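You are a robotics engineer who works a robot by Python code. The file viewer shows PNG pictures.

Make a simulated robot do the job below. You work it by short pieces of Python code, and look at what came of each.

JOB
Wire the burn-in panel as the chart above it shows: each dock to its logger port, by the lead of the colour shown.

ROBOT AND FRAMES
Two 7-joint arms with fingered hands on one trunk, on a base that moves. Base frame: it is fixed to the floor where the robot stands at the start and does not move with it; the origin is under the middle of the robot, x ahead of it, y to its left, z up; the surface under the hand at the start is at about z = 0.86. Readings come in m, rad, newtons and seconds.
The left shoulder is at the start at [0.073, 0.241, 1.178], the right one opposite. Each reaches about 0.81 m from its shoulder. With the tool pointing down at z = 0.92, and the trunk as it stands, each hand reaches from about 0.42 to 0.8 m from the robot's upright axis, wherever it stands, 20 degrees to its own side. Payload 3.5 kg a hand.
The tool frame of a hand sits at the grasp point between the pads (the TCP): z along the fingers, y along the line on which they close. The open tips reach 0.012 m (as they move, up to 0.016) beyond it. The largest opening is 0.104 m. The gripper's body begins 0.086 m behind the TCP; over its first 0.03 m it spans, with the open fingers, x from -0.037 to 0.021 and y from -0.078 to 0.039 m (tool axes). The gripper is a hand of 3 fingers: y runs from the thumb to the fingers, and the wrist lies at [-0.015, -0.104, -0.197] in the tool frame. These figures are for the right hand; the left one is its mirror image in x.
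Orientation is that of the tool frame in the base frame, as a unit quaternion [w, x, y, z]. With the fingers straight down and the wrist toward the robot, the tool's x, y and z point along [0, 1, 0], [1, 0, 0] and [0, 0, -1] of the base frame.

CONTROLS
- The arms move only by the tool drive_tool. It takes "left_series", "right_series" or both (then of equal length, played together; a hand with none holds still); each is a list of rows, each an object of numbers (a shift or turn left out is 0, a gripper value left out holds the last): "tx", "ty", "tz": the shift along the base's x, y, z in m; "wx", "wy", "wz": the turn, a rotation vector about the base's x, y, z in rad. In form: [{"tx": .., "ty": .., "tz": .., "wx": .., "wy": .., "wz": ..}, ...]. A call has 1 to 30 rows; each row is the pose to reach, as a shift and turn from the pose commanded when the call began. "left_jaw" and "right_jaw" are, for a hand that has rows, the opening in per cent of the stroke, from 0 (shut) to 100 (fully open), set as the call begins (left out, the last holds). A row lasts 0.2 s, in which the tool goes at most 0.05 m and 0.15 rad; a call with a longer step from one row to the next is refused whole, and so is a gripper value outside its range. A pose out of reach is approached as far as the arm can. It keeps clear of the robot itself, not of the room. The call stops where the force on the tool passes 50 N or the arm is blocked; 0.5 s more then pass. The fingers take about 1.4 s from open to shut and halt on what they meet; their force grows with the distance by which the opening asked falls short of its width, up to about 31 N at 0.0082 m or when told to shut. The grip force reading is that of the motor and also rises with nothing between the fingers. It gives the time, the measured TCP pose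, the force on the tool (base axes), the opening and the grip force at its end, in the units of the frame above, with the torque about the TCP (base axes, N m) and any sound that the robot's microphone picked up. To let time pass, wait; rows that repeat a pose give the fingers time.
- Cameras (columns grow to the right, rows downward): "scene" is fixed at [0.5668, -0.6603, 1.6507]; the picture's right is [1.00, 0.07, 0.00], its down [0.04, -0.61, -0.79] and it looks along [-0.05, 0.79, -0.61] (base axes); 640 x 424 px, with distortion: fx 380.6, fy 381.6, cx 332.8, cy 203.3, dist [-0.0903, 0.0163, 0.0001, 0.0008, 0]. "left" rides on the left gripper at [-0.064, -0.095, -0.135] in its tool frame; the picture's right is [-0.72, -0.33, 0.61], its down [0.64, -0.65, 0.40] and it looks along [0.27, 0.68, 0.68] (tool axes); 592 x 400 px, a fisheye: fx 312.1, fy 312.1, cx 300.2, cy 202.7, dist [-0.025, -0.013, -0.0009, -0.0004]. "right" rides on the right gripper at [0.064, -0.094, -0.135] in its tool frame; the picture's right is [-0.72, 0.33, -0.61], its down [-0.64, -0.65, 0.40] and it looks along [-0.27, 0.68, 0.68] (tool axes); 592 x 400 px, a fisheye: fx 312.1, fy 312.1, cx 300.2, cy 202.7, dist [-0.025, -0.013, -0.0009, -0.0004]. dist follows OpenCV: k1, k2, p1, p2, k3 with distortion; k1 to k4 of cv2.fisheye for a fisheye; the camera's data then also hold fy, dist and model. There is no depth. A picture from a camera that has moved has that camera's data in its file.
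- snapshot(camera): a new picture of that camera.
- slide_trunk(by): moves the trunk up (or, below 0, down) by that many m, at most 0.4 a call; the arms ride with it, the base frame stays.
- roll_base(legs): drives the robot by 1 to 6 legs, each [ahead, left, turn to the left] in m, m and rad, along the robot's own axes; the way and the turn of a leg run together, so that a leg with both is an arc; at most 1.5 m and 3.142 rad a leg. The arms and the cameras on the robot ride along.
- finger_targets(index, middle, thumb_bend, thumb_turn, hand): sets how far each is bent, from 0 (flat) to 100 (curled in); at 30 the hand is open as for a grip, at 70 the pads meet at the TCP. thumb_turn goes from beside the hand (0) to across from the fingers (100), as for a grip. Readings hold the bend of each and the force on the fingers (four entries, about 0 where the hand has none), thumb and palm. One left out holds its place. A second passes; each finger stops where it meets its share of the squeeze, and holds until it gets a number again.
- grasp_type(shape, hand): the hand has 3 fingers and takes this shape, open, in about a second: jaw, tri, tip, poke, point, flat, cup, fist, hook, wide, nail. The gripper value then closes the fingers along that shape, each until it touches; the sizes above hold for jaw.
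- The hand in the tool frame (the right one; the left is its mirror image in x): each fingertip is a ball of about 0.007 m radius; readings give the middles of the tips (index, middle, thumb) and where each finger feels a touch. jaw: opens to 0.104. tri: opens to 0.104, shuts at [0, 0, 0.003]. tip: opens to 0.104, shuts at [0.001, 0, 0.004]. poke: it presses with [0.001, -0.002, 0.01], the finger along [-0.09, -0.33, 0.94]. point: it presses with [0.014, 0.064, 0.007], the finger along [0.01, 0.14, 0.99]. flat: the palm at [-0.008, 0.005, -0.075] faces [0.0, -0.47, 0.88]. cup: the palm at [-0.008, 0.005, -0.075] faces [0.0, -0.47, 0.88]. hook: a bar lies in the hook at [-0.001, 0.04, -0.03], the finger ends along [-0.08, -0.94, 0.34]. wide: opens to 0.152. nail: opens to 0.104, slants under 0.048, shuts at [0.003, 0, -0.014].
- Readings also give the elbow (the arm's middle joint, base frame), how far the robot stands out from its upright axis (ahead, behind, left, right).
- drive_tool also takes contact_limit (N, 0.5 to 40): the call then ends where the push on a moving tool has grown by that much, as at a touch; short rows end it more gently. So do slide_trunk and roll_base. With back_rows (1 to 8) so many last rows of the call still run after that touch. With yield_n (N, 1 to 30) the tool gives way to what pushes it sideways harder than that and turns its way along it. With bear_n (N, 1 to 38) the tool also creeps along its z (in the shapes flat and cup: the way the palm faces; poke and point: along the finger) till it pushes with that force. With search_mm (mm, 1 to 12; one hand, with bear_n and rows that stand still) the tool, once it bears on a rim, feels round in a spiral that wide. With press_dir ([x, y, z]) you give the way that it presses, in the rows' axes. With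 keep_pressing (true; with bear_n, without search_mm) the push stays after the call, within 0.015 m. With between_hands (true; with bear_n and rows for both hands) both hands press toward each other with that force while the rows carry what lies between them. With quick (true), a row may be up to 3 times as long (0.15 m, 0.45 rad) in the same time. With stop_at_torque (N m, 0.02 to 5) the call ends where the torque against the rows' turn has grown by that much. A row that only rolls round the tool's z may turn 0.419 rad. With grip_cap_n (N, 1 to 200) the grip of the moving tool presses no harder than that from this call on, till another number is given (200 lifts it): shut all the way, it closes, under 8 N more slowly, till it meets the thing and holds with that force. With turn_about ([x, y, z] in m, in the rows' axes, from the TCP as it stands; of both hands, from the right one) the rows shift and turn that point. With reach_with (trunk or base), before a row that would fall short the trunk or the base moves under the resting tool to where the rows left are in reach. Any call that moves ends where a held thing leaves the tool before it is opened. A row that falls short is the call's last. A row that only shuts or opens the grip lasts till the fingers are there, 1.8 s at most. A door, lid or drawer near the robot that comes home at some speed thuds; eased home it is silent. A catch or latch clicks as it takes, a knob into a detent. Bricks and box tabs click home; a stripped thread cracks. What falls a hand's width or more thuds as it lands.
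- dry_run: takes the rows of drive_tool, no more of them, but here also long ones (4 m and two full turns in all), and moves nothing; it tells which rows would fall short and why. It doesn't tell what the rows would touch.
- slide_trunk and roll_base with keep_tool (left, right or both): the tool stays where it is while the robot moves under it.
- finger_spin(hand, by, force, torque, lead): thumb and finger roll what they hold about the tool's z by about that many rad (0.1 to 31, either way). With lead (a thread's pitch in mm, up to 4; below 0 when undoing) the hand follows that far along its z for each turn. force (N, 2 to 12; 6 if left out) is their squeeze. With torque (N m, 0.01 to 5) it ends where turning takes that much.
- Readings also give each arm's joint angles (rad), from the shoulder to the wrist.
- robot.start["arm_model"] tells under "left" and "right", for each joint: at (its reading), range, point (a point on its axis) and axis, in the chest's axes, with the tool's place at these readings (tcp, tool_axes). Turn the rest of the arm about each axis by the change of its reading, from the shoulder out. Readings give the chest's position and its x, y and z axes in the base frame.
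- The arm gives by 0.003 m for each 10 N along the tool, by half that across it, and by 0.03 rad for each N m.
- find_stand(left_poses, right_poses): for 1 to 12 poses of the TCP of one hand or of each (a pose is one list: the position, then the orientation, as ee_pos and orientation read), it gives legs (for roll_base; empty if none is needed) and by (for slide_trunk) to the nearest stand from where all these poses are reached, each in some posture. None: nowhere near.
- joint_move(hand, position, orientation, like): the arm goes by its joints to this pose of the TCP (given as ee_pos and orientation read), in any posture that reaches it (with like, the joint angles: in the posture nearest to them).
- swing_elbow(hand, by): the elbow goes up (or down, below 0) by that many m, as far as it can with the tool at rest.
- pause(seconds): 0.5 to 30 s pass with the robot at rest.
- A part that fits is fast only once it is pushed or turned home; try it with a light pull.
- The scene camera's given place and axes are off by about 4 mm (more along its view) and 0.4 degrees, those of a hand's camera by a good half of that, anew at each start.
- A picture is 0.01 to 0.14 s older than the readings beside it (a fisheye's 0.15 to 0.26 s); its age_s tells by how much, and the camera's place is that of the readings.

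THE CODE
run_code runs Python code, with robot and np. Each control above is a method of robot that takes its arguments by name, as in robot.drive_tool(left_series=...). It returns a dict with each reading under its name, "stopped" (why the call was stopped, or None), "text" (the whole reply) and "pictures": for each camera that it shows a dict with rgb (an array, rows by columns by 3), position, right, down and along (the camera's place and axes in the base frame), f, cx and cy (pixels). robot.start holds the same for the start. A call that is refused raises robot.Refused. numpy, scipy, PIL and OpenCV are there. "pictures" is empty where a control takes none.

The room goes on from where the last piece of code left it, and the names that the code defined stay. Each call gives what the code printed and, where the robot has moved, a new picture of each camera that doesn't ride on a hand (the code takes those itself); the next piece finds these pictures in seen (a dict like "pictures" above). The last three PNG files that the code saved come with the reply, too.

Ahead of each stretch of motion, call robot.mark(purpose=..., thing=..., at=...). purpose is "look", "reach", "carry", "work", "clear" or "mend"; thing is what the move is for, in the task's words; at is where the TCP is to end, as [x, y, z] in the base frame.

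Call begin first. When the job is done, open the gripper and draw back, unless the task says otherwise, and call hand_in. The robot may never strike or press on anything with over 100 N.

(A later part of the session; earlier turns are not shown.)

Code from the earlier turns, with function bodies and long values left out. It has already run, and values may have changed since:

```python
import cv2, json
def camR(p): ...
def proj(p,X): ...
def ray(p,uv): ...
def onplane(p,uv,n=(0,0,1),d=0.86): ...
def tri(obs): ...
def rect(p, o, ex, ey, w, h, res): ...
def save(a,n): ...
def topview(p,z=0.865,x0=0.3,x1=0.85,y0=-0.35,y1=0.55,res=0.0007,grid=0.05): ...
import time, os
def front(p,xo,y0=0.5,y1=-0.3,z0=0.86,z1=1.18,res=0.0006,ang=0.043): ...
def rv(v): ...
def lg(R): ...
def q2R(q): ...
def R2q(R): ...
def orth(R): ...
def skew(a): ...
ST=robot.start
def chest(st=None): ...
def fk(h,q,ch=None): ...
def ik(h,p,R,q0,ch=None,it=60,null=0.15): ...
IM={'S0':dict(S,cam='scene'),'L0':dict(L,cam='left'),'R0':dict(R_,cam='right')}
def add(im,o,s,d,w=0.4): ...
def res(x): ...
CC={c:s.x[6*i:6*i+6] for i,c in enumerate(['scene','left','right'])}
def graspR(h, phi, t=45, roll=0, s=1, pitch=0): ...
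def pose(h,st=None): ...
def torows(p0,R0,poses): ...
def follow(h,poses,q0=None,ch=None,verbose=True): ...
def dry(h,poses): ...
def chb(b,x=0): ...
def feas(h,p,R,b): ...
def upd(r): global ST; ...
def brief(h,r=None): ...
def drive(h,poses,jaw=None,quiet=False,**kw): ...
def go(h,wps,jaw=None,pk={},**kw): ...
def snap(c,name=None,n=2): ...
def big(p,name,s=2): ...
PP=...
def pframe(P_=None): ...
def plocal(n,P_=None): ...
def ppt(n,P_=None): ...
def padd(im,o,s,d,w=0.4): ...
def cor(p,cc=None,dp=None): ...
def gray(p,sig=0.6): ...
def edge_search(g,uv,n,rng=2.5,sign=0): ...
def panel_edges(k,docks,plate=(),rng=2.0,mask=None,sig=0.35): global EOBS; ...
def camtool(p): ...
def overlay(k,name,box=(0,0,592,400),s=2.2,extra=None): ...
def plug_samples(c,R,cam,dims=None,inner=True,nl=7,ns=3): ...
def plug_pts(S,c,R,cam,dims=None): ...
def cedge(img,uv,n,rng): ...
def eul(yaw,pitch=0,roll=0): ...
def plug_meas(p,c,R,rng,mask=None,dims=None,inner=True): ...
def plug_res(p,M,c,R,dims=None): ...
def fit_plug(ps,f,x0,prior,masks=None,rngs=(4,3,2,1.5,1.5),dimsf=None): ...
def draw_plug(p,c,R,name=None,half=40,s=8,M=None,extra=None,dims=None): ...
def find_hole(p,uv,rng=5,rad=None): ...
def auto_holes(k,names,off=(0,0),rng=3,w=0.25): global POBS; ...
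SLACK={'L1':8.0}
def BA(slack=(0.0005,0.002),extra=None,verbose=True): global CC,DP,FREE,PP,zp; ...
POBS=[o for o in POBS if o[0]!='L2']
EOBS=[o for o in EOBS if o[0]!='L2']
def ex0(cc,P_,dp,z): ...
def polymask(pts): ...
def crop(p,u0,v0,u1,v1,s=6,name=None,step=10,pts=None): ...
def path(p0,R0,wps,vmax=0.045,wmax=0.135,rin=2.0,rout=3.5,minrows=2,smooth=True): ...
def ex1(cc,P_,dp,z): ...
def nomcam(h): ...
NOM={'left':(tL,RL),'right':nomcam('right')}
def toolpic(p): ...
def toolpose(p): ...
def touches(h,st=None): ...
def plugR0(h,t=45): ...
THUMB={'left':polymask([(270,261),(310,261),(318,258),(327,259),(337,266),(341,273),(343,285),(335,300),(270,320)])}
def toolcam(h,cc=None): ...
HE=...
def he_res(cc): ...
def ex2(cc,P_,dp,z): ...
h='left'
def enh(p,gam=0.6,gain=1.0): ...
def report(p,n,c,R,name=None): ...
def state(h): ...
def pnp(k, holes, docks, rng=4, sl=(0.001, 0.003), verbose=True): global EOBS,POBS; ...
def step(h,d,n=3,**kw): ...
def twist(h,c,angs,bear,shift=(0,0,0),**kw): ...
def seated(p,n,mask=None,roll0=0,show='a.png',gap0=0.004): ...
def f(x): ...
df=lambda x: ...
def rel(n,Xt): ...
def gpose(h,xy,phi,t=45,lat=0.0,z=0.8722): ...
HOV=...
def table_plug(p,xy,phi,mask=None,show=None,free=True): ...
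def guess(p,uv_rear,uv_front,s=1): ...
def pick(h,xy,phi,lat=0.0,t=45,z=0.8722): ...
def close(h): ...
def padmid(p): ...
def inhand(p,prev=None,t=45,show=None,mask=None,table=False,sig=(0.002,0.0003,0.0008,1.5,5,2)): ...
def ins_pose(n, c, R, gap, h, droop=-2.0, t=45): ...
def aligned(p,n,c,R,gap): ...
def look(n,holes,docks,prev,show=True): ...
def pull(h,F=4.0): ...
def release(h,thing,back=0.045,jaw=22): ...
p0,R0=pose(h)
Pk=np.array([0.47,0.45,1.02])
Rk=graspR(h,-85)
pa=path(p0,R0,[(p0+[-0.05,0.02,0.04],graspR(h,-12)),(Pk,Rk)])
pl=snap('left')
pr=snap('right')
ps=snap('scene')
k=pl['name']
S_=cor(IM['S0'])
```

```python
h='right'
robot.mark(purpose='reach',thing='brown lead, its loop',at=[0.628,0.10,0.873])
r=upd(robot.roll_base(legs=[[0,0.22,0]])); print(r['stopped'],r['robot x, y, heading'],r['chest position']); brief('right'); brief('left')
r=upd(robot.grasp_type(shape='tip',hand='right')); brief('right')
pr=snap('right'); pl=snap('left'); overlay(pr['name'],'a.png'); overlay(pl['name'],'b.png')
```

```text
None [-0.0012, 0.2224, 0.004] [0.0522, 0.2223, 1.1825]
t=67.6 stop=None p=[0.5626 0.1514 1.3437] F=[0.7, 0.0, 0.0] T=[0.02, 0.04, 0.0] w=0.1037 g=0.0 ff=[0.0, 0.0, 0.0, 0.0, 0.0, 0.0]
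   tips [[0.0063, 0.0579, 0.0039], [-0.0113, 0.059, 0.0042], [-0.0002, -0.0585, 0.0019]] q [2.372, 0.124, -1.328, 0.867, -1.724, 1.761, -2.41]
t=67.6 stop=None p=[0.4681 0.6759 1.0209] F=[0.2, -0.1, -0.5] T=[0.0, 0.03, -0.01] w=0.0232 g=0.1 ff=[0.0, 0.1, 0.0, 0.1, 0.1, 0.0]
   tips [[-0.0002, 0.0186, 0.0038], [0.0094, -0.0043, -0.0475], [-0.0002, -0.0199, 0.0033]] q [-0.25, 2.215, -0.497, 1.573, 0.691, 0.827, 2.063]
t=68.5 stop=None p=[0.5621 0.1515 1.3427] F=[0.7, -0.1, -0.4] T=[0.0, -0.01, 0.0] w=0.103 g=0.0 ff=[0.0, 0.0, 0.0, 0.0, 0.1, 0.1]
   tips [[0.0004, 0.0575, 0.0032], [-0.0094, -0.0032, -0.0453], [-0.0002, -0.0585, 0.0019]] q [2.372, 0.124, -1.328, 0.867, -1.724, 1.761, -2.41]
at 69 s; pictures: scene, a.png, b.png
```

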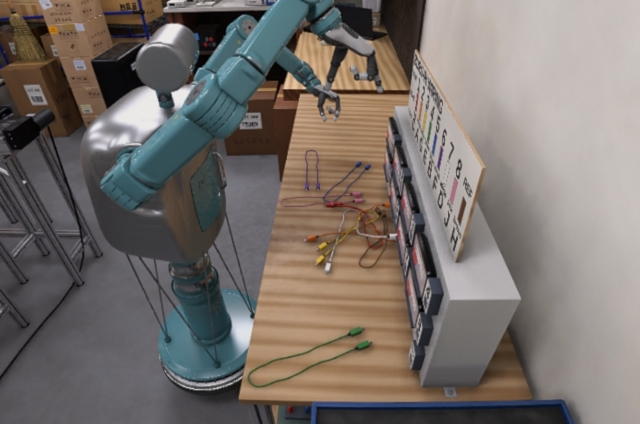

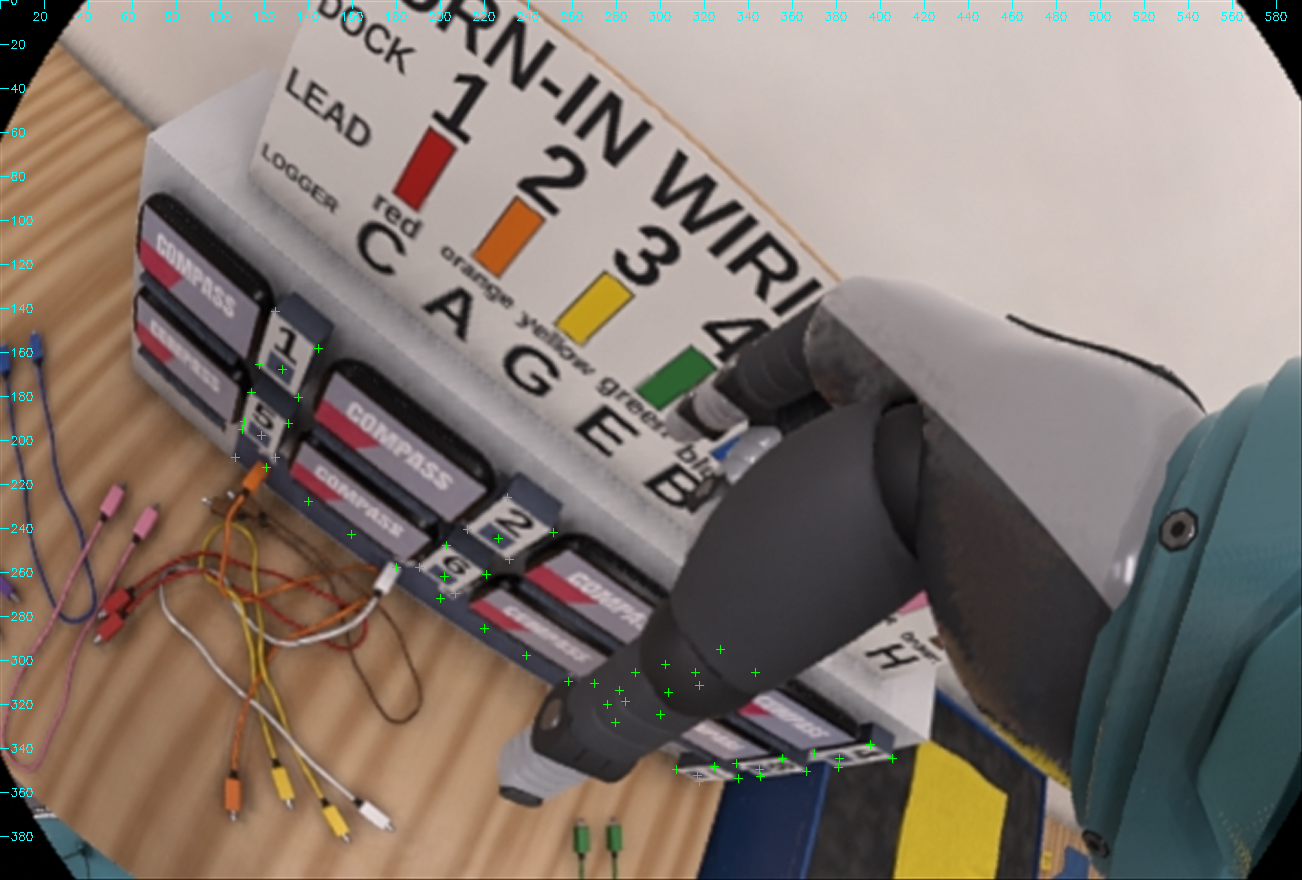

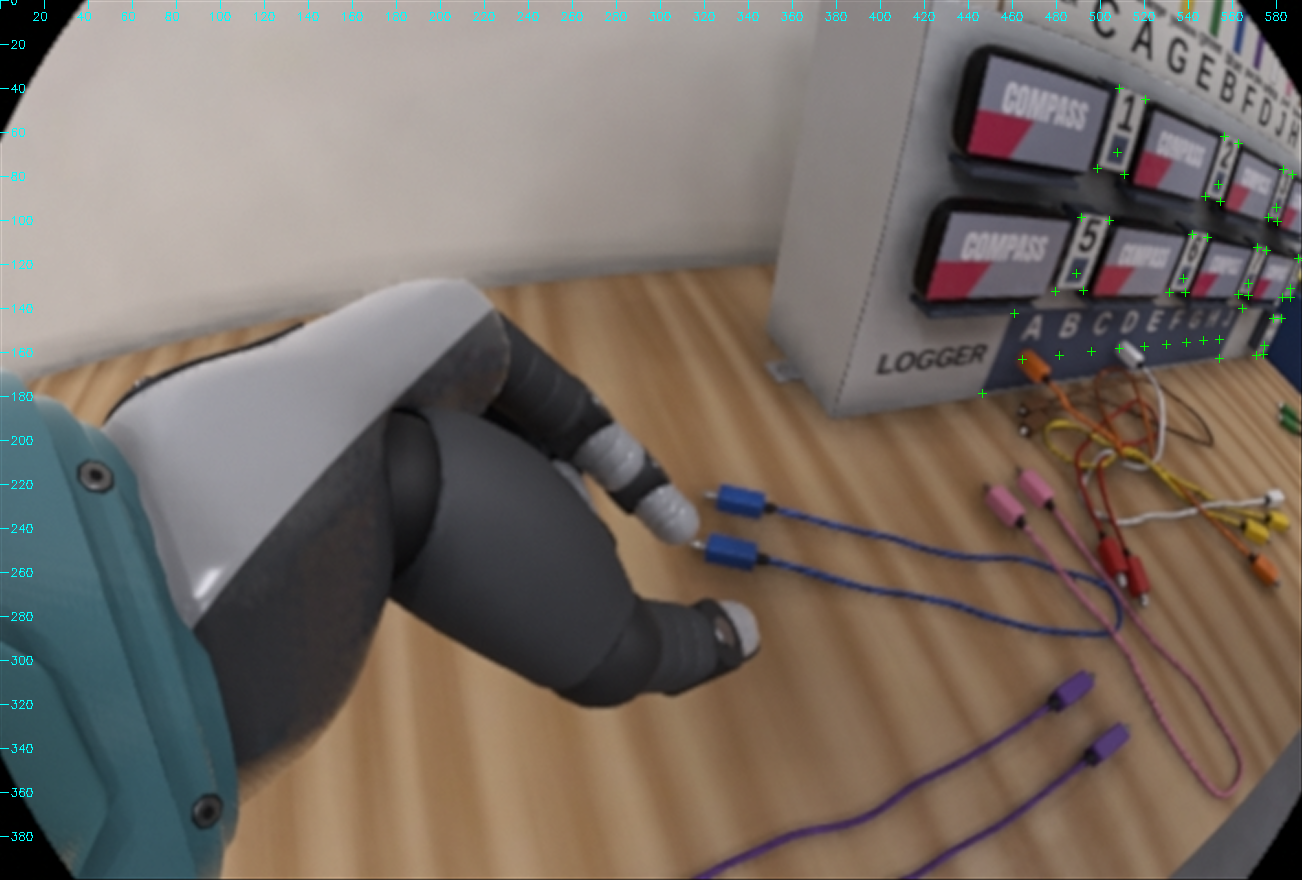

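```python
save(topview(cor(pr),z=0.864,x0=0.42,x1=0.72,y0=-0.03,y1=0.42,res=0.00035),'c.png')
Rd=graspR(h,50,t=20); Pd=np.array([0.622,0.097,0.8725]); Hv=Pd+[-0.008,-0.008,0.04]
p0,R0=pose(h); pa=path(p0,R0,[(np.array([0.58,0.10,1.05]),graspR(h,60,t=15)),(Hv,Rd)]); print(len(pa)); follow(h,pa)
r=dry(h,pa+[(Pd,Rd),(np.array([0.46,-0.07,0.8725]),Rd),(np.array([0.40,-0.1,0.8725]),Rd)])
if 'every row' in r['text']:
    drive(h,pa,jaw=2); pr=snap('right'); overlay(pr['name'],'a.png',extra=[Pd-[0,0,0.011]])
```

```text
14
  max err 0.0000 min margin 0.34 end q [ 1.73  0.51 -1.87  1.67 -2.35  1.27 -0.93] elbow [ 0.35  -0.14   1.174]
every row is in reach
right fingertips at the last pose, as now bent (base frame): [[0.446, -0.135, 0.872], [0.383, -0.116, 0.913], [0.356, -0.061, 0.872]]
t=71.8 stop=None p=[0.6142 0.0888 0.9135] F=[0.0, -0.7, 0.3] T=[0.02, 0.04, -0.03] w=0.0161 g=0.1 ff=[0.0, 0.0, 0.0, 0.1, 0.0, 0.0]
   tips [[0.0, 0.0116, 0.0049], [-0.0092, -0.0039, -0.0467], [-0.0005, -0.0221, 0.0029]] q [1.583, 0.539, -1.667, 1.674, -2.435, 1.358, -1.037]
    right joints allow a turn about the tool's z of: [1.745, -2.443]
at 72 s; pictures: scene, c.png, a.png
```

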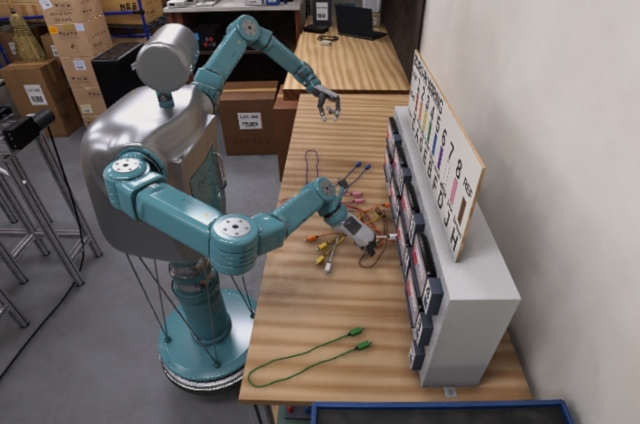

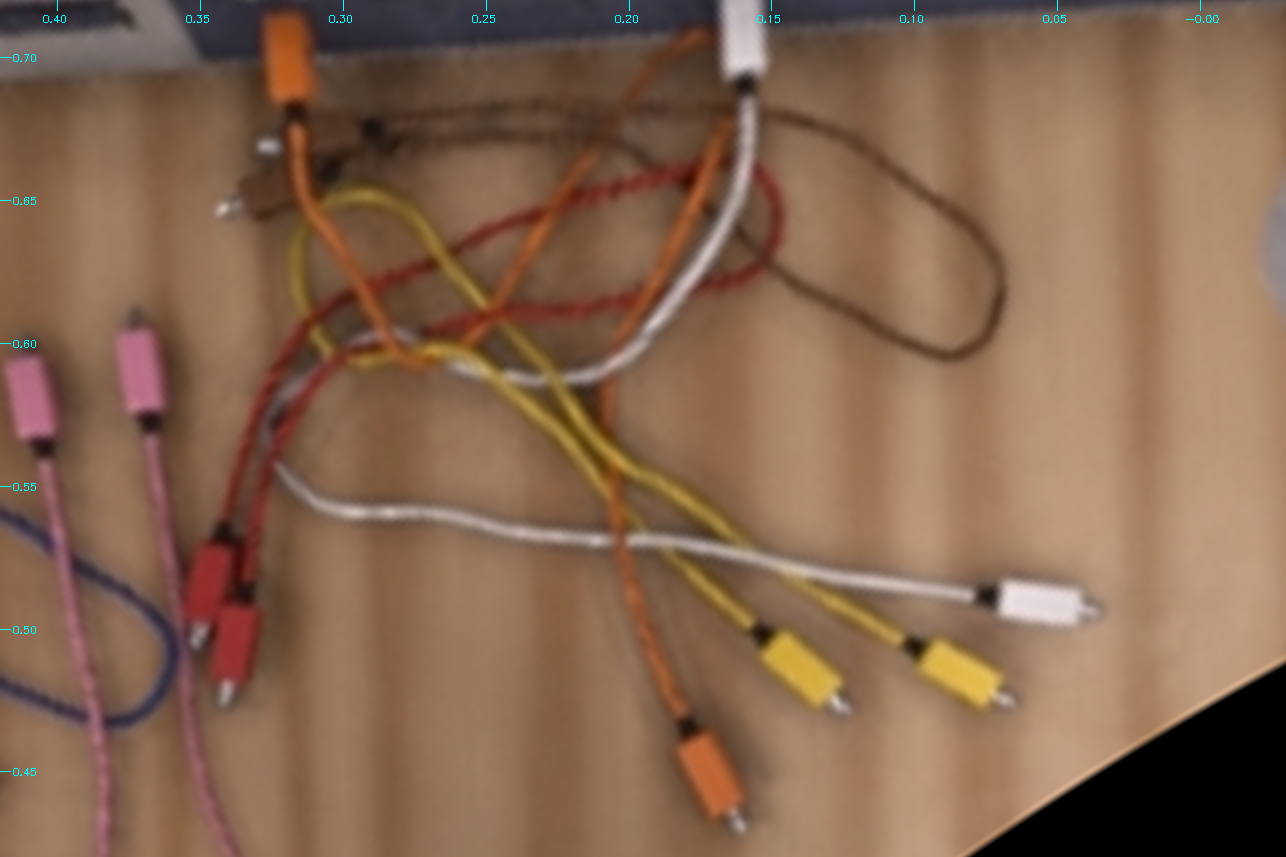

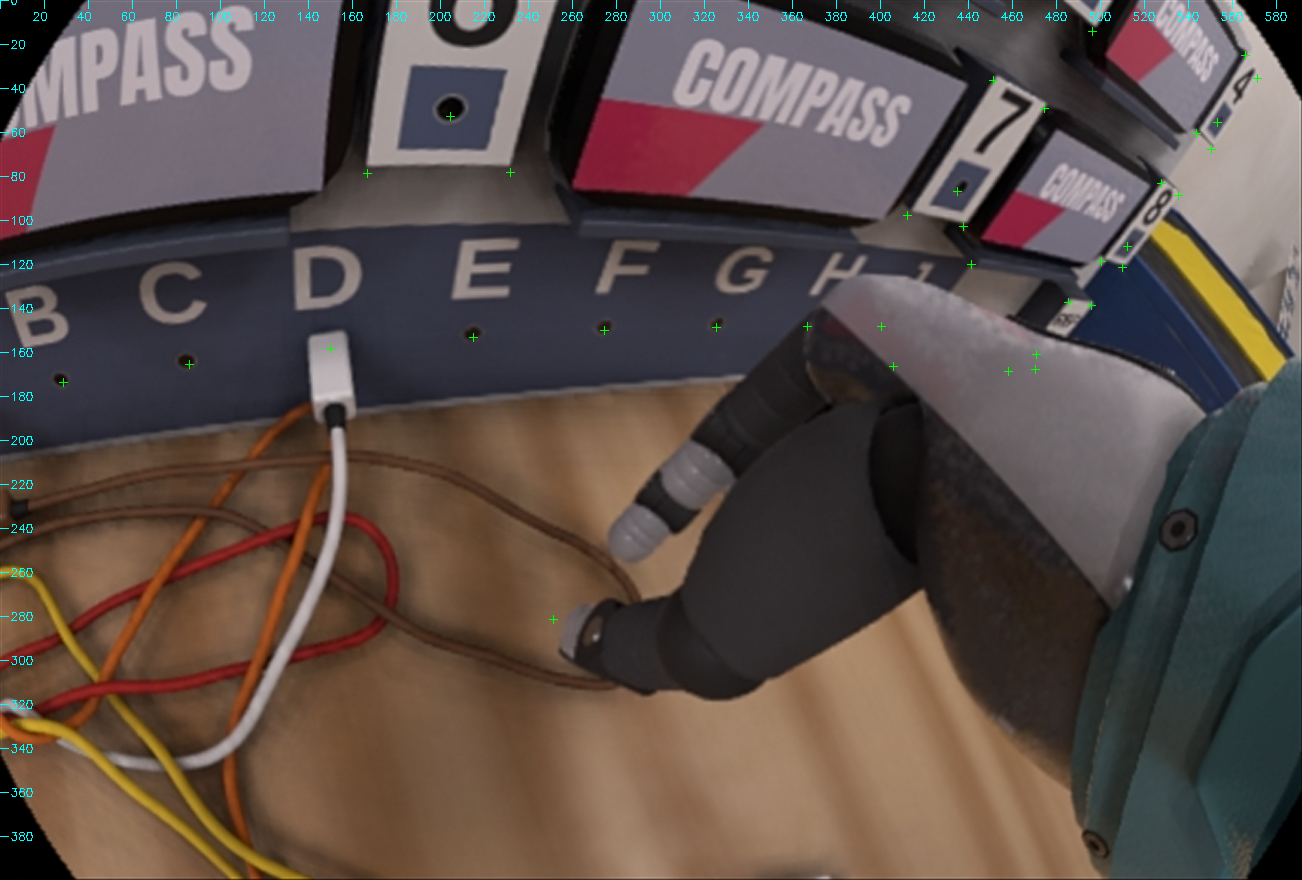

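```python
k=pr['name']; pnp(k,list('BCEFG')+['6','7'],['6','7'],rng=5,sl=(0.002,0.005)); KR1=k
robot.mark(purpose='work',thing='slide the brown lead out from under the others',at=[0.47,-0.06,0.872])
p0,R0=pose(h); Pd=np.array([0.626,0.097,0.8725])
pa=path(p0,R0,[(Pd+[0,0,0.004],Rd)],vmax=0.005,rin=0,rout=0)+[(Pd+[0,0,0.002],Rd),(Pd,Rd),(Pd-[0,0,0.002],Rd),(Pd-[0,0,0.003],Rd)]
drive(h,pa,contact_limit=2.5)
p0,R0=pose(h); Pe=np.array([0.50,-0.035,p0[2]])
pa=path(p0,R0,[(Pe,R0)],vmax=0.018,rin=2,rout=2)
drive(h,pa,bear_n=2.5,press_dir=[0,0,-1])
pr=snap('right'); big(pr,'a.png'); ps=snap('scene'); crop(ps,270,170,420,370,6,'b.png',step=20);
```

```text
pnp R45 holes [('B', [-0.1, -0.1]), ('C', [0.1, -0.1]), ('E', [0.2, -0.0]), ('F', [0.2, 0.0]), ('G', [0.0, 0.1]), ('6', [-0.1, 0.0]), ('7', [-0.5, -0.1])] edges 35 rms 0.49 slack [-0.6  0.6  2.  -1.8  0.6  0.2]
t=75.2 stop=stopped in row 12 (right hand): the force on the tool changed by as much as was asked; the commanded pose now lies on the row's line, as far along as the tool got p=[0.6268 0.0984 0.8735] F=[0.3, 0.6, 0.3] T=[0.01, 0.0, -0.01] w=0.0036 g=0.1 ff=[0.0, 0.0, 0.1, 0.0, 0.6, 0.1]
   tips [[0.001, 0.0076, 0.0036], [-0.0092, -0.0039, -0.0467], [-0.0002, -0.0087, 0.0027]] q [1.513, 0.469, -1.695, 1.546, -2.494, 1.288, -1.016]
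    right_touch: [-, -, [-0.0062, -0.0105, 0.0105]] | right joints allow a turn about the tool's z of: [1.396, -2.618] | stopped in row 12 (right hand): the force on the tool changed by as much as was asked; the commanded pose now lies on the row's line, as far along as the tool got
t=78.3 stop=None p=[ 0.4993 -0.0352  0.873 ] F=[1.2, 1.2, 2.9] T=[-0.01, -0.05, -0.02] w=0.0022 g=0.1 ff=[0.0, 0.0, 0.0, 0.1, 1.7, 0.1]
   tips [[0.0013, 0.0072, 0.0043], [-0.0092, -0.0039, -0.0467], [-0.0002, -0.0087, 0.0027]] q [1.47, 1.065, -1.756, 2.178, -2.656, 1.3, -0.942]
    right_touch: [-, -, [-0.0061, -0.0107, 0.0117]] | right joints allow a turn about the tool's z of: [4.712, -1.222]
at 79 s; pictures: scene, a.png, b.png
```

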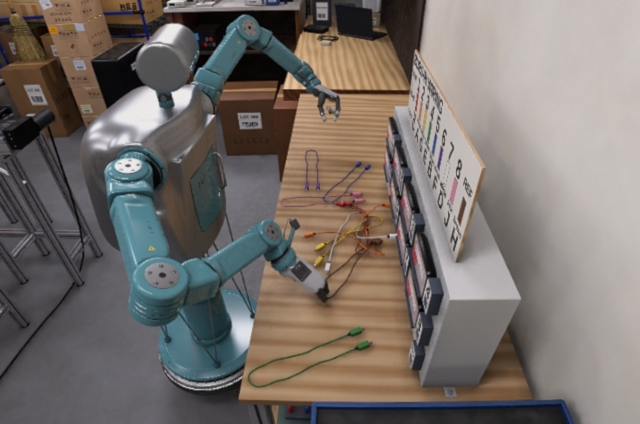

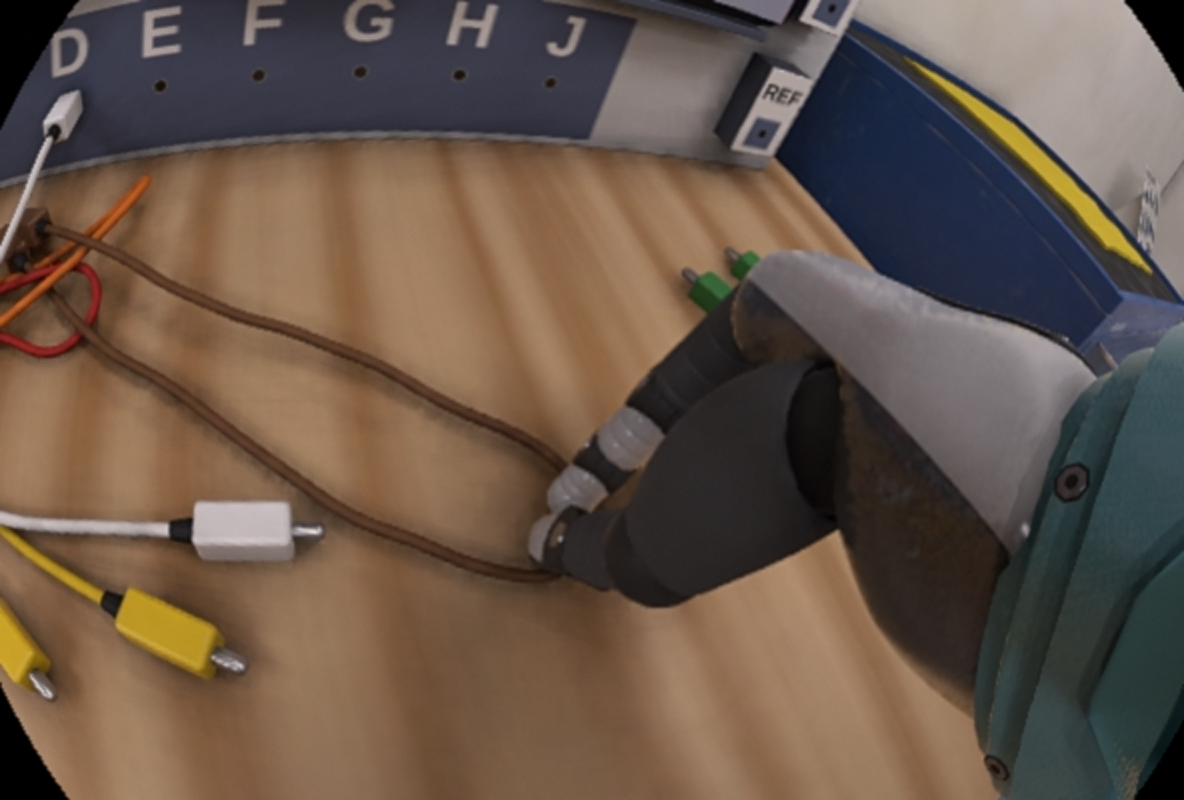

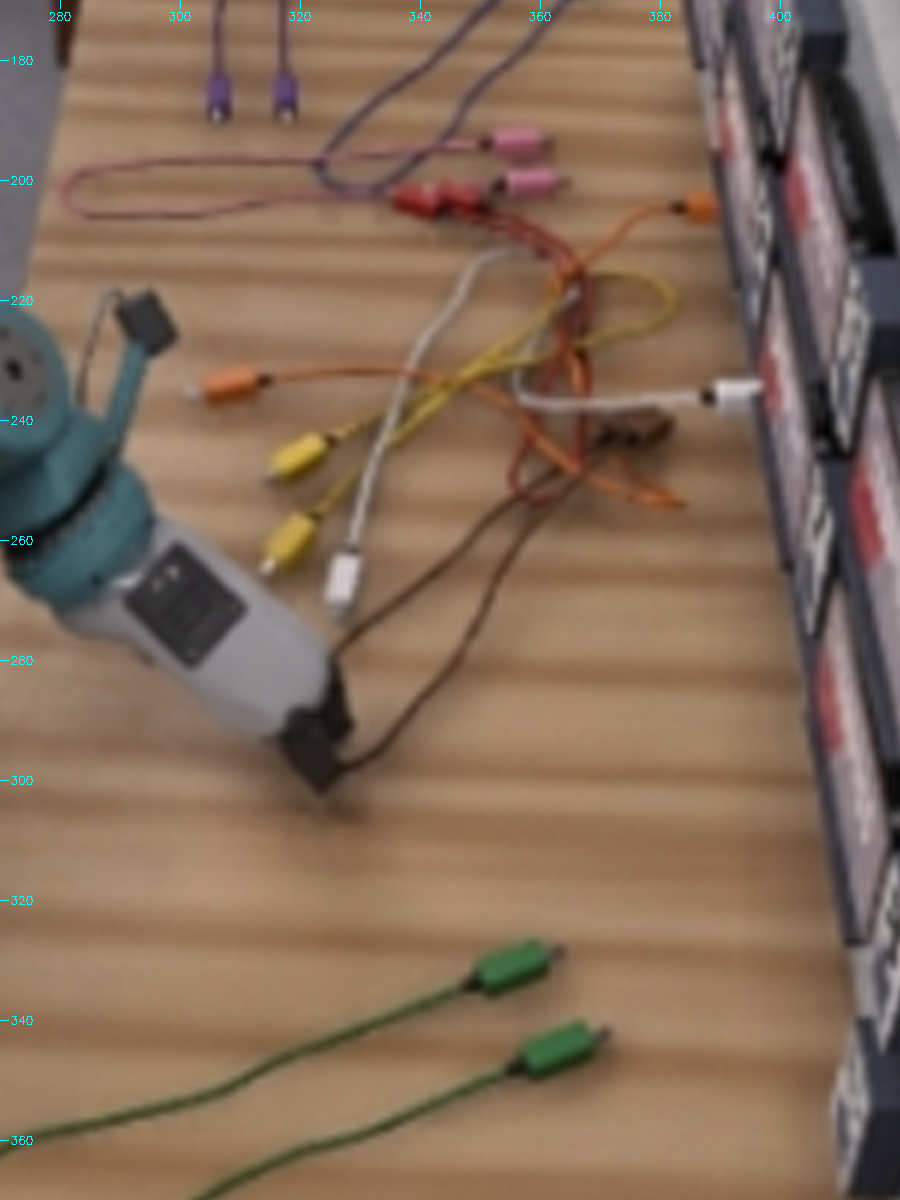

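```python
k=pr['name']; pnp(k,list('EFGHJ')+['REF'],['REF'],rng=5,sl=(0.002,0.005)); KR2=k
p0,R0=pose(h); Pe=np.array([0.465,-0.16,p0[2]])
pa=path(p0,R0,[(Pe,R0)],vmax=0.018,rin=2,rout=3); r=dry(h,pa)
if 'every row' in r['text']:
    robot.mark(purpose='work',thing='slide the brown lead out from under the others',at=Pe.tolist())
    drive(h,pa,bear_n=2.5,press_dir=[0,0,-1])
    pr=snap('right'); big(pr,'a.png'); ps=snap('scene'); crop(ps,270,170,420,370,6,'b.png',step=20);
```

```text
pnp R46 holes [('E', [-0.1, 0.0]), ('F', [0.0, 0.0]), ('G', [0.0, -0.1]), ('H', [0.0, 0.0]), ('J', [0.1, -0.1]), ('REF', [-0.2, -0.0])] edges 8 rms 0.32 slack [ 1.7  0.3  1.2 -2.3 -0.8  3. ]
every row is in reach
right fingertips at the last pose, as now bent (base frame): [[0.472, -0.163, 0.868], [0.446, -0.177, 0.912], [0.459, -0.154, 0.868]]
t=81.2 stop=None p=[ 0.4628 -0.1595  0.8729] F=[-0.5, 1.6, 4.0] T=[0.03, 0.02, -0.02] w=0.0029 g=0.0 ff=[0.0, 0.0, 0.1, 0.0, 2.8, 0.0]
   tips [[0.0009, 0.0087, 0.0032], [-0.0092, -0.0039, -0.0467], [-0.0008, -0.0095, 0.0033]] q [1.436, 1.477, -1.752, 2.182, -2.641, 0.958, -1.18]
    right_touch: [-, -, [-0.0066, -0.0125, 0.0112]] | right joints allow a turn about the tool's z of: [5.061, -0.698]
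at 81 s; pictures: scene, a.png, b.png
```

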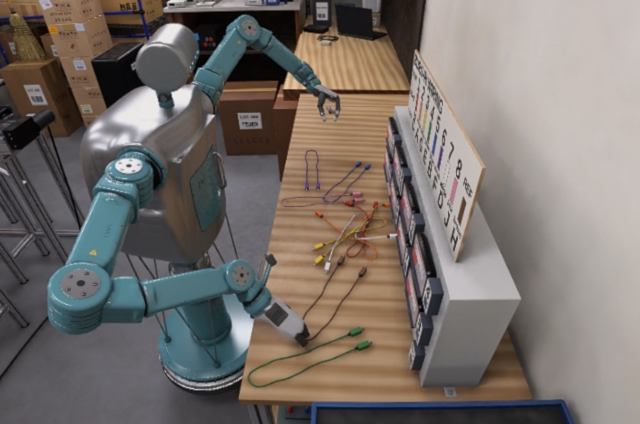

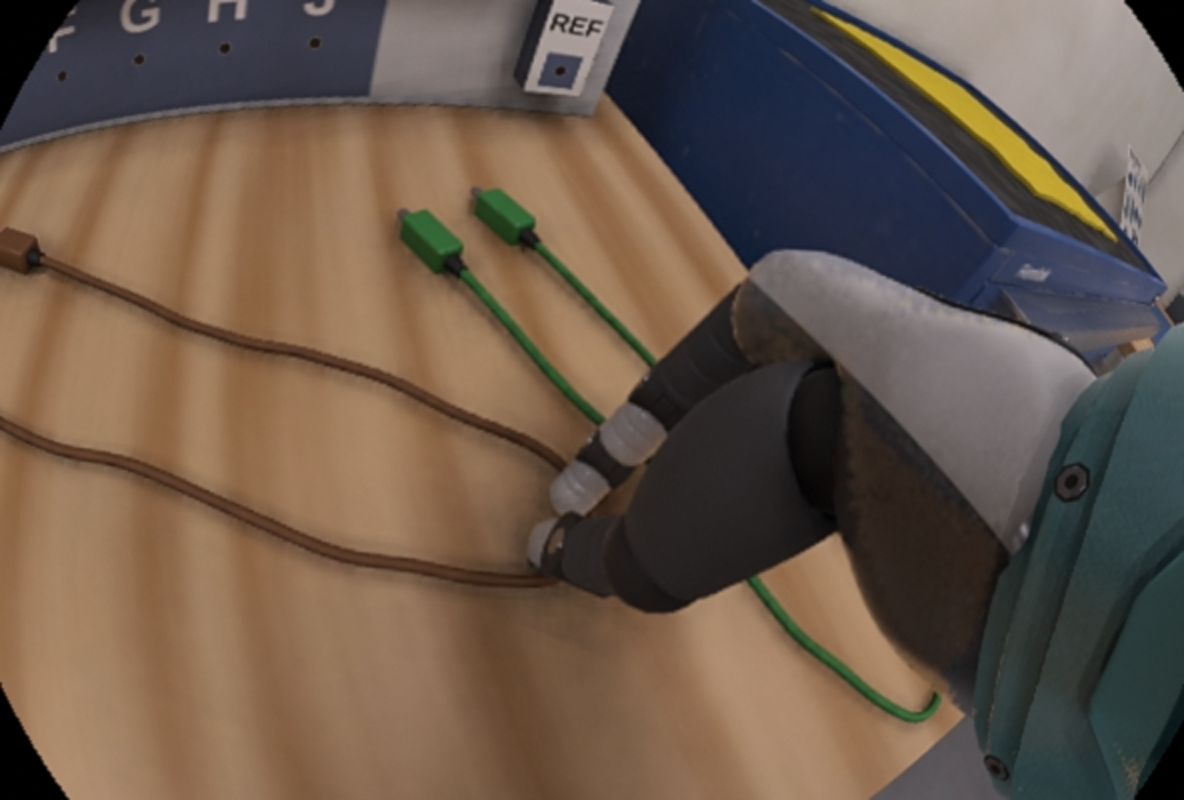

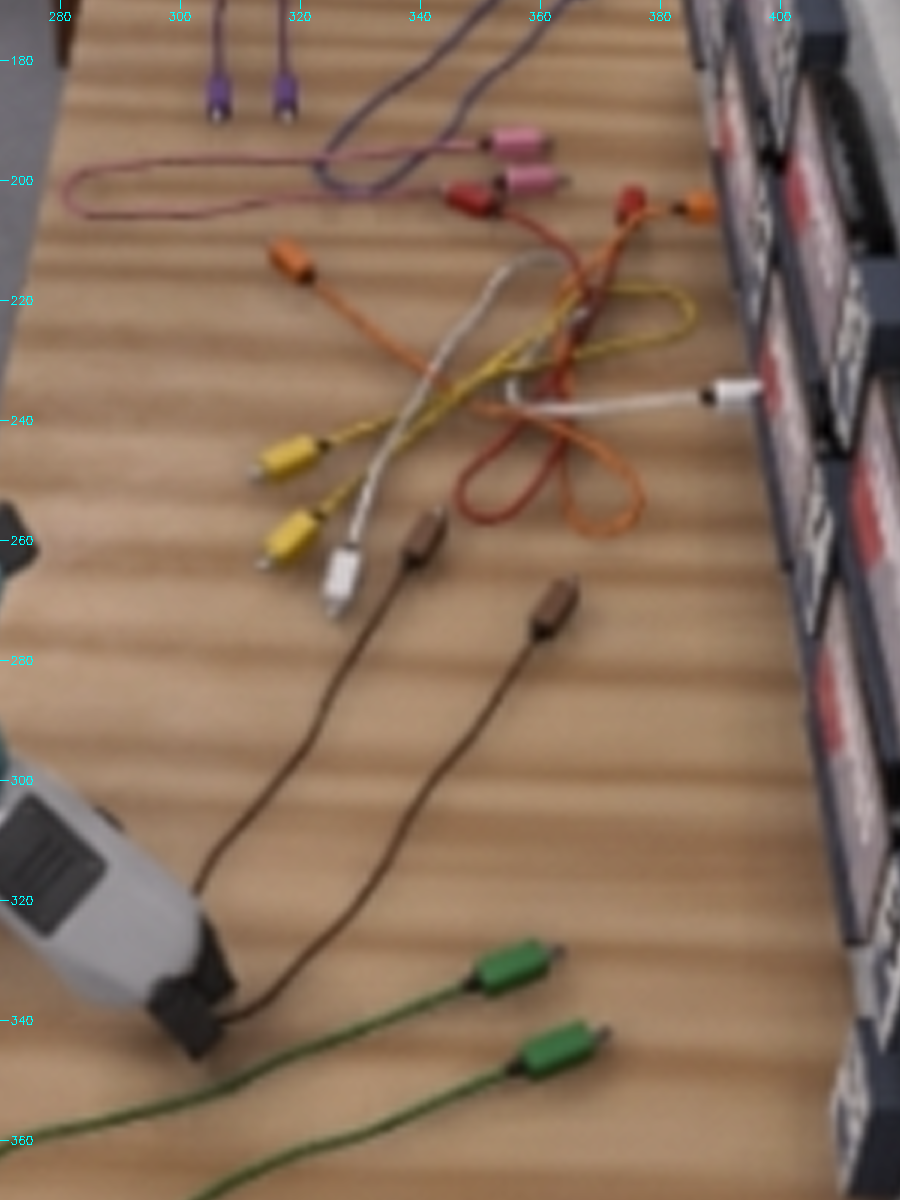

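```python
k=pr['name']; pnp(k,list('FGHJ')+['REF'],['REF'],rng=5,sl=(0.002,0.005)); KR3=k
def sg(p,o,s,a,b): return guess(p,np.array(o)+np.array(a)/s,np.array(o)+np.array(b)/s)
g1=sg(ps,(270,170),6,(543,625),(568,588)); g2=sg(ps,(270,170),6,(413,558),(437,522)); print(g1,g2)
def hover(h,xy,phi,thing,via=(),back=0.05,jaw=22,lift=0.04,**kw):
    G,Rg=gpose(h,xy,phi); Hv=G-back*Rg[:,2]; p0,R0=pose(h)
    pa=path(p0,R0,list(via)+[(Hv,Rg)],**kw); print('rows',len(pa)); r=dry(h,pa+[(G,Rg)])
    if 'every row' not in r['text']: return None
    robot.mark(purpose='reach',thing=thing,at=G.tolist()); drive(h,pa,jaw=jaw); return snap(h)
p0,R0=pose(h)
pr=hover(h,*g1,'brown lead, first plug',via=[(p0+[0.005,0.01,0.035],R0)])
big(pr,'a.png')
```

```text
pnp R48 holes [('F', [-0.0, -0.0]), ('G', [0.0, -0.0]), ('H', [-0.0, 0.0]), ('J', [0.1, 0.0]), ('REF', [-0.0, -0.0])] edges 8 rms 0.23 slack [ 0.6  0.2  1.3 -2.8  0.2  2.4]
(array([0.6068, 0.0475]), np.float64(64.2492992626422)) (array([0.545 , 0.0851]), np.float64(67.20286116160187))
rows 9
every row is in reach
right fingertips at the last pose, as now bent (base frame): [[0.619, 0.043, 0.87], [0.588, 0.01, 0.899], [0.601, 0.05, 0.87]]
t=83.2 stop=None p=[0.5936 0.0105 0.9073] F=[-0.5, -0.1, 0.2] T=[-0.02, 0.01, 0.0] w=0.0215 g=0.1 ff=[0.0, 0.0, 0.0, 0.0, 0.0, 0.0]
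   tips [[0.0003, 0.019, 0.0046], [-0.0092, -0.0039, -0.0467], [0.0002, -0.02, 0.0032]] q [1.381, 1.045, -1.618, 1.869, -2.733, 0.609, -0.974]
    right joints allow a turn about the tool's z of: [2.967, -2.618]
at 83 s; pictures: scene, a.png
```

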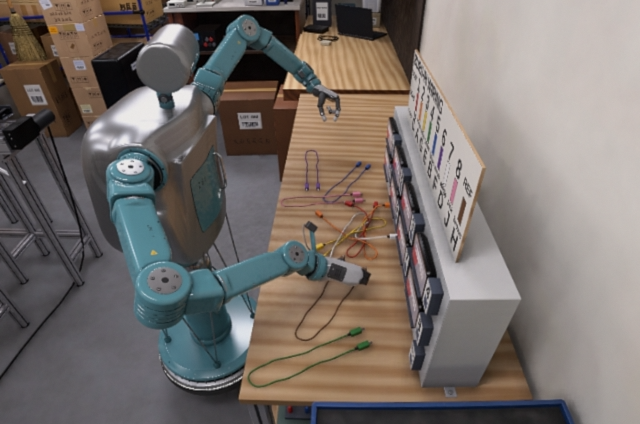

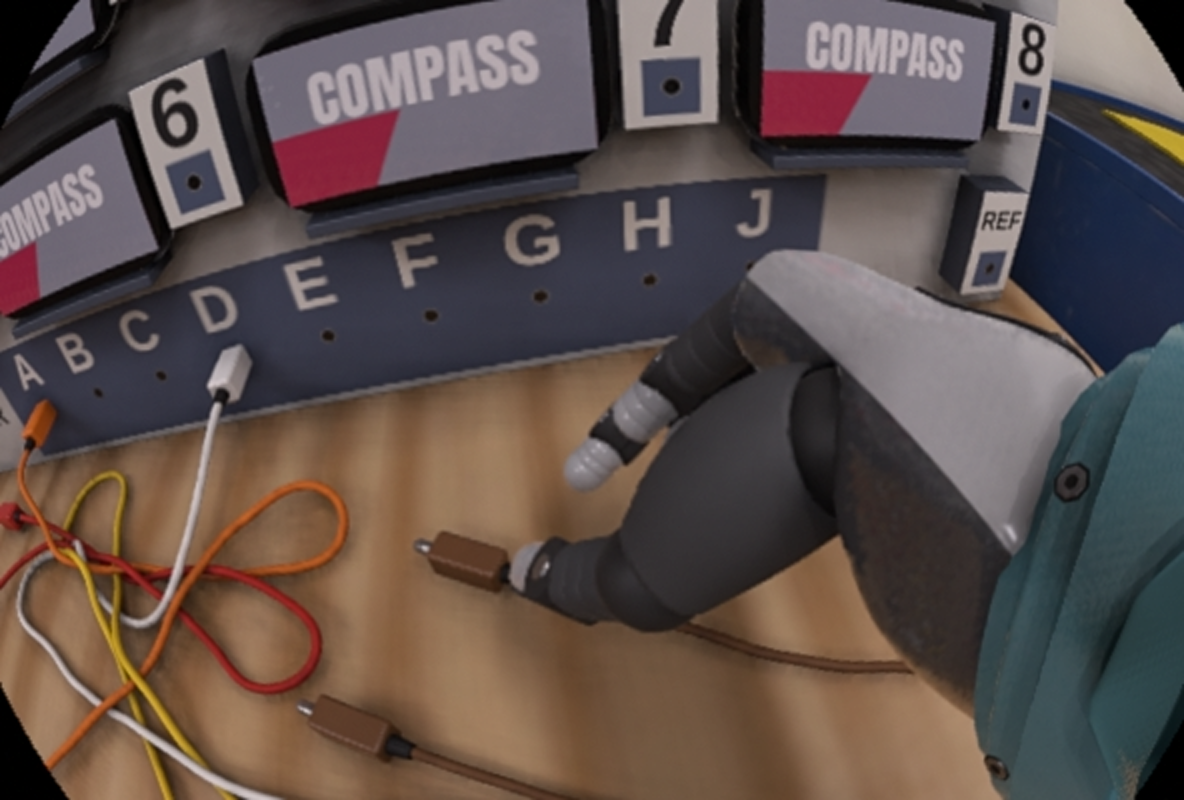

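```python
k=pr['name']; pnp(k,list('BCEFGH')+['6','7','8','REF'],['6','7','8','REF'],rng=5,sl=(0.002,0.005)); KR4=k
# keep only the good pictures in the joint fit
keep={'S0','L0','R0','L1','L3','L4','L5','L6','L27','L35','L39','L40',KR1,KR2,KR3,KR4}
ALLP,ALLE=list(POBS),list(EOBS)
POBS=[o for o in POBS if o[0] in keep]; EOBS=[o for o in EOBS if o[0] in keep]
POBS=[o for o in POBS if not(o[0]=='L6' and o[1]=='6')]
print([camtool(IM[k])[0] for k in (KR1,KR2,KR3,KR4)])
NOM['right']=(np.mean([camtool(IM[k])[0] for k in ('R0',KR1,KR2,KR3,KR4)],0),orth(np.mean([camtool(IM[k])[1] for k in ('R0',KR1,KR2,KR3,KR4)],0)))
t0=time.time(); BA(slack=(0.0006,0.002),extra=ex2); print(time.time()-t0)
O,A=pframe(); aP,lP=A[0],A[1]
q=toolpic(pr); T=np.array(ST['right_fingertips']); print(proj(q,T))
ql=toolpic(IM['L39']); Tl=np.array(IM['L39']['st']['left_fingertips']); print(proj(ql,Tl))
save(np.hstack([crop(IM['L39'],270,210,360,320,6,pts=proj(ql,Tl)),crop(pr,240,210,330,320,6,pts=proj(q,T))]),'a.png')
```

```text
pnp R50 holes [('B', [0.1, 0.1]), ('C', [0.0, 0.0]), ('E', [0.1, 0.2]), ('F', [-0.0, 0.0]), ('G', [0.2, 0.1]), ('H', [0.2, 0.0]), ('6', [0.3, 0.1]), ('7', [-0.1, 0.1]), ('8', [-0.4, 0.0]), ('REF', [-0.3, -0.0])] edges 62 rms 0.50 slack [ 3.4  1.3  0.5 -4.4  5.8 -1.9]
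[array([ 0.0649, -0.095 , -0.1364]), array([ 0.0647, -0.0948, -0.1347]), array([ 0.0656, -0.0936, -0.1354]), array([ 0.0658, -0.0961, -0.1346])]
L0 [(38, 0.54), (24, 0.88), (80, 0.9)] [ 0.0002  0.0001  0.0003  0.0002 -0.0012  0.001 ]
L1 [(8, 0.61), (64, 0.71), (103, 0.79)] [-0.003  -0.0048 -0.0042 -0.0066 -0.0012  0.0124]
L27 [(8, 0.5), (20, 0.61)] [ 0.      0.0002  0.0003 -0.0003  0.0011  0.0002]
L3 [(6, 0.34), (26, 0.4), (57, 0.51)] [-0.0004  0.0001 -0.0002 -0.     -0.0017  0.0007]
L35 [(6, 1.59), (17, 0.37)] [-0.0002 -0.0008 -0.0001  0.0019  0.0004 -0.0005]
L39 [(4, 0.73), (20, 0.41)] [ 0.0003  0.0003  0.0004 -0.0011  0.0012 -0.0009]
L4 [(24, 0.23)] [ 0.0002 -0.0007  0.0001  0.0008 -0.0027  0.0004]
L40 [(20, 0.43), (78, 0.89)] [-0.      0.0004  0.0001 -0.002   0.0007 -0.0003]
L5 [(24, 0.46), (37, 0.57)] [-0.     -0.0007 -0.0001  0.0016 -0.0022  0.0009]
L6 [(10, 1.33), (20, 0.84)] [-0.     -0.0002 -0.0003  0.0013  0.0017 -0.0003]
R0 [(38, 0.5), (12, 0.95), (79, 0.75)] [-0.0003  0.0002 -0.0004  0.0016 -0.0021 -0.0007]
R45 [(14, 0.64), (35, 0.52)] [-0.0013  0.0001  0.0008  0.0004 -0.0012 -0.0004]
R46 [(12, 0.34), (8, 0.2)] [ 0.0004 -0.0002 -0.     -0.0003 -0.0006  0.0026]
R48 [(10, 0.18), (8, 0.11)] [-0.0002 -0.0002  0.0002 -0.0004 -0.0011  0.0013]
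R50 [(20, 0.6), (62, 0.49)] [ 0.0018  0.0006 -0.0006 -0.0023  0.0051 -0.0024]
S0 [(44, 0.67)] None
scene [ 0.0011  0.0024 -0.0082 -0.0043  0.0043 -0.0037] +- [0.0023 0.0024 0.0027 0.002  0.002  0.0027]
left [-0.0008  0.0012 -0.0005 -0.001  -0.0015  0.0029] +- [0.0004 0.0003 0.0006 0.001  0.001  0.001 ]
right [ 0.0036  0.0035 -0.0026 -0.0022  0.0004  0.0011] +- [0.0005 0.0005 0.0006 0.0013 0.0012 0.0012]
zp 0.8674 +- 0.0006 Ox=0.7117(0.4) Oy=0.1125(0.4) Oz=0.9009(0.6) psi=0.0589(1.1) pL=0.0500(0.0) l2=0.0249(0.1) pD=0.1800(0.1) zb=0.0947(0.1) zt=0.1945(0.2) zr=-0.0001(0.1) lr=-0.3352(0.2) dp=0.0216(0.1) hw=0.0178(0.0) ht=0.0461(0.1) hb=-0.0152(0.0) hs=0.0108(0.0) pl=0.2336(0.6) pr=-0.2344(0.4) pt=0.0455(0.4) pb=-0.0318(0.6)
6.988247394561768
[[290.6971 234.7605]
 [353.1695 245.7072]
 [267.8076 285.1588]]
[[305.8531 237.2602]
 [238.5043 245.1681]
 [329.3786 288.2208]]
at 83 s; pictures: a.png
```

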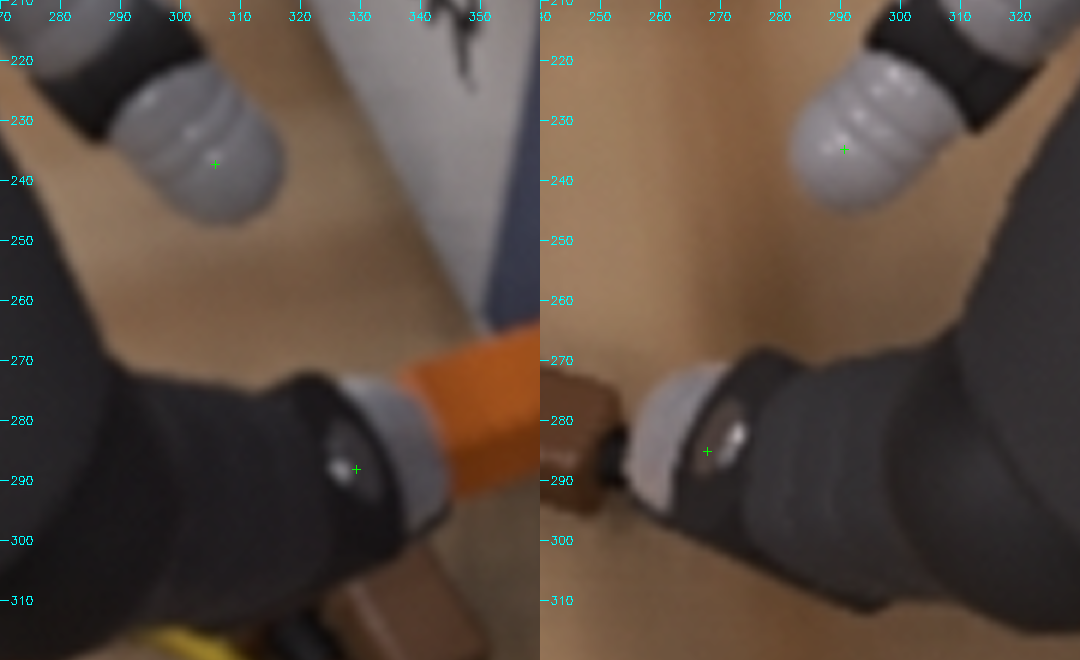

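```python
HE['right']=[('pt',T[0],np.array([292.7,235.4]),0.7),('pt',T[2],np.array([270.0,286.2]),0.7)]
SLACK[KR4]=2.5; SLACK[KR1]=1.5
BA(slack=(0.0006,0.002),extra=ex2,verbose=False); print(CC,PP['Ox'],PP['Oy'],PP['Oz'],np.round(he_res(CC),1))
O,A=pframe(); aP,lP=A[0],A[1]
def mirror(m):
    return cv2.warpAffine(m.astype(np.uint8),np.array([[-1,0,599.5],[0,1,-2.0]]),(592,400),flags=cv2.INTER_NEAREST,borderValue=0)>0
HOV['right']=mirror(HOV['left']); THUMB['right']=mirror(THUMB['left'])
x1,a=table_plug(pr,*guess(pr,(502,570),(433,552),2),show='a.png'); x2,b=table_plug(pr,*guess(pr,(388,742),(318,713),2))
print(toolpose(cor(pr))[0]-pose(h)[0])
save(np.hstack([a,b]),'a.png')
```

```text
{'scene': array([ 0.0014,  0.0025, -0.0072, -0.0045,  0.0043, -0.0041]), 'left': array([-0.0008,  0.0016,  0.0004, -0.0009, -0.0018,  0.0025]), 'right': array([ 0.0026,  0.0034, -0.0016, -0.0014, -0.0009,  0.0017])} 0.7121152137779502 0.11271662478024538 0.9000485578249643 [ 0.5 -0.6  0.1 -0.2 -0.1 -0.3 -0.2]
plug centre [0.6054 0.0483] phi,roll,pitch [63.3 -2.4  0.2] rms 0.70 n 39
plug centre [0.5433 0.0867] phi,roll,pitch [68.5  2.4 -0. ] rms 0.72 n 43
[-0.0032 -0.002  -0.001 ]
at 83 s; pictures: a.png
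```

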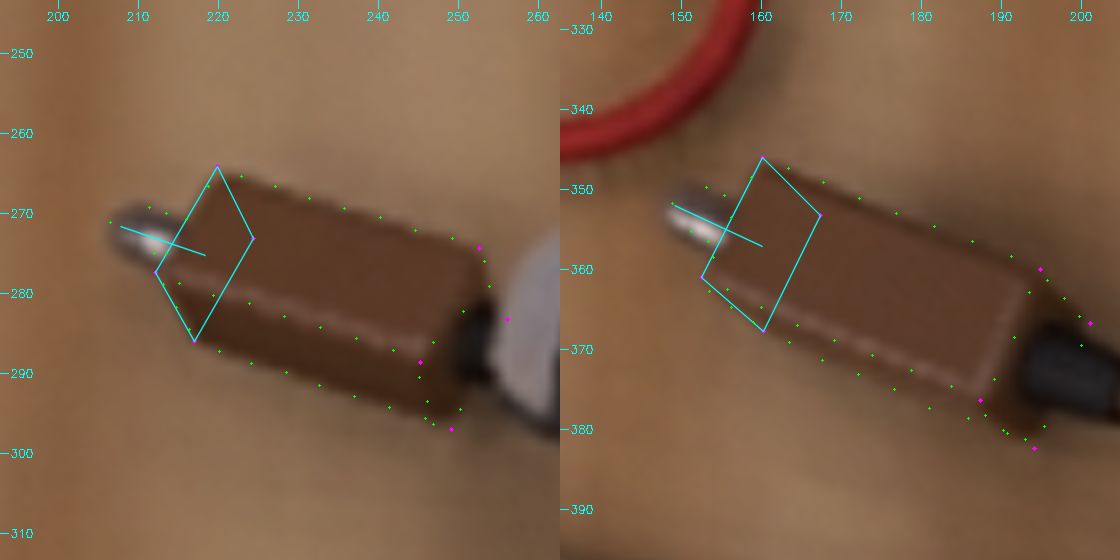

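```python
dz=pick(h,x1[:2],np.degrees(x1[2]))
if dz<0.002: close(h)
pr=snap('right'); crop(pr,180,180,360,360,5,'a.png')
if dz<0.002: c,R,xh,b=inhand(pr,table=True,show='b.png')
```

```text
t=86.8 stop=stopped in row 13 (right hand): the force on the tool changed by as much as was asked; the commanded pose now lies on the row's line, as far along as the tool got p=[0.6044 0.0482 0.8715] F=[-0.4, 1.3, 1.2] T=[0.03, 0.0, -0.01] w=0.0241 g=0.1 ff=[0.0, 0.0, 0.1, 0.0, 0.9, 0.0]
   tips [[0.0003, 0.0173, 0.005], [-0.0092, -0.0039, -0.0467], [0.0005, -0.0194, 0.0018]] q [1.276, 0.902, -1.576, 1.77, -2.861, 0.641, -0.887]
    right_touch: [-, -, [-0.0054, -0.0213, 0.0111]] | right joints allow a turn about the tool's z of: [2.618, 0.0] | stopped in row 13 (right hand): the force on the tool changed by as much as was asked; the commanded pose now lies on the row's line, as far along as the tool got
dz -0.0007 dxy [-0.0009  0.0023]
t=88.3 stop=None p=[0.6045 0.0481 0.8713] F=[-0.2, 0.1, 1.0] T=[-0.02, -0.01, -0.02] w=0.0075 g=14.2 ff=[13.2, 0.0, 0.0, 0.0, 13.5, 0.1]
   tips [[0.0005, 0.0088, 0.0045], [-0.0087, -0.0037, -0.0514], [0.0012, -0.0132, 0.0027]] q [1.276, 0.902, -1.576, 1.768, -2.862, 0.641, -0.887]
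    left_mean force: [0.11, 0.24, 0.05] | right_mean force: [-0.31, 0.25, 1.04] | right_touch: [[0.0017, 0.0057, 0.0029], -, [0.0011, -0.0082, 0.0025]] | right joints allow a turn about the tool's z of: [2.618, 0.0]
in hand: mm [11.6  -0.07 -2.65] deg [ 1.4  0.3 -0.6] sd [0.2  0.3  0.41] [0.8 0.7 1.4] rms 0.88 n 18 tip(a,l,up) [24.1  2.2 -4.2]
at 88 s; pictures: scene, a.png, b.png
```

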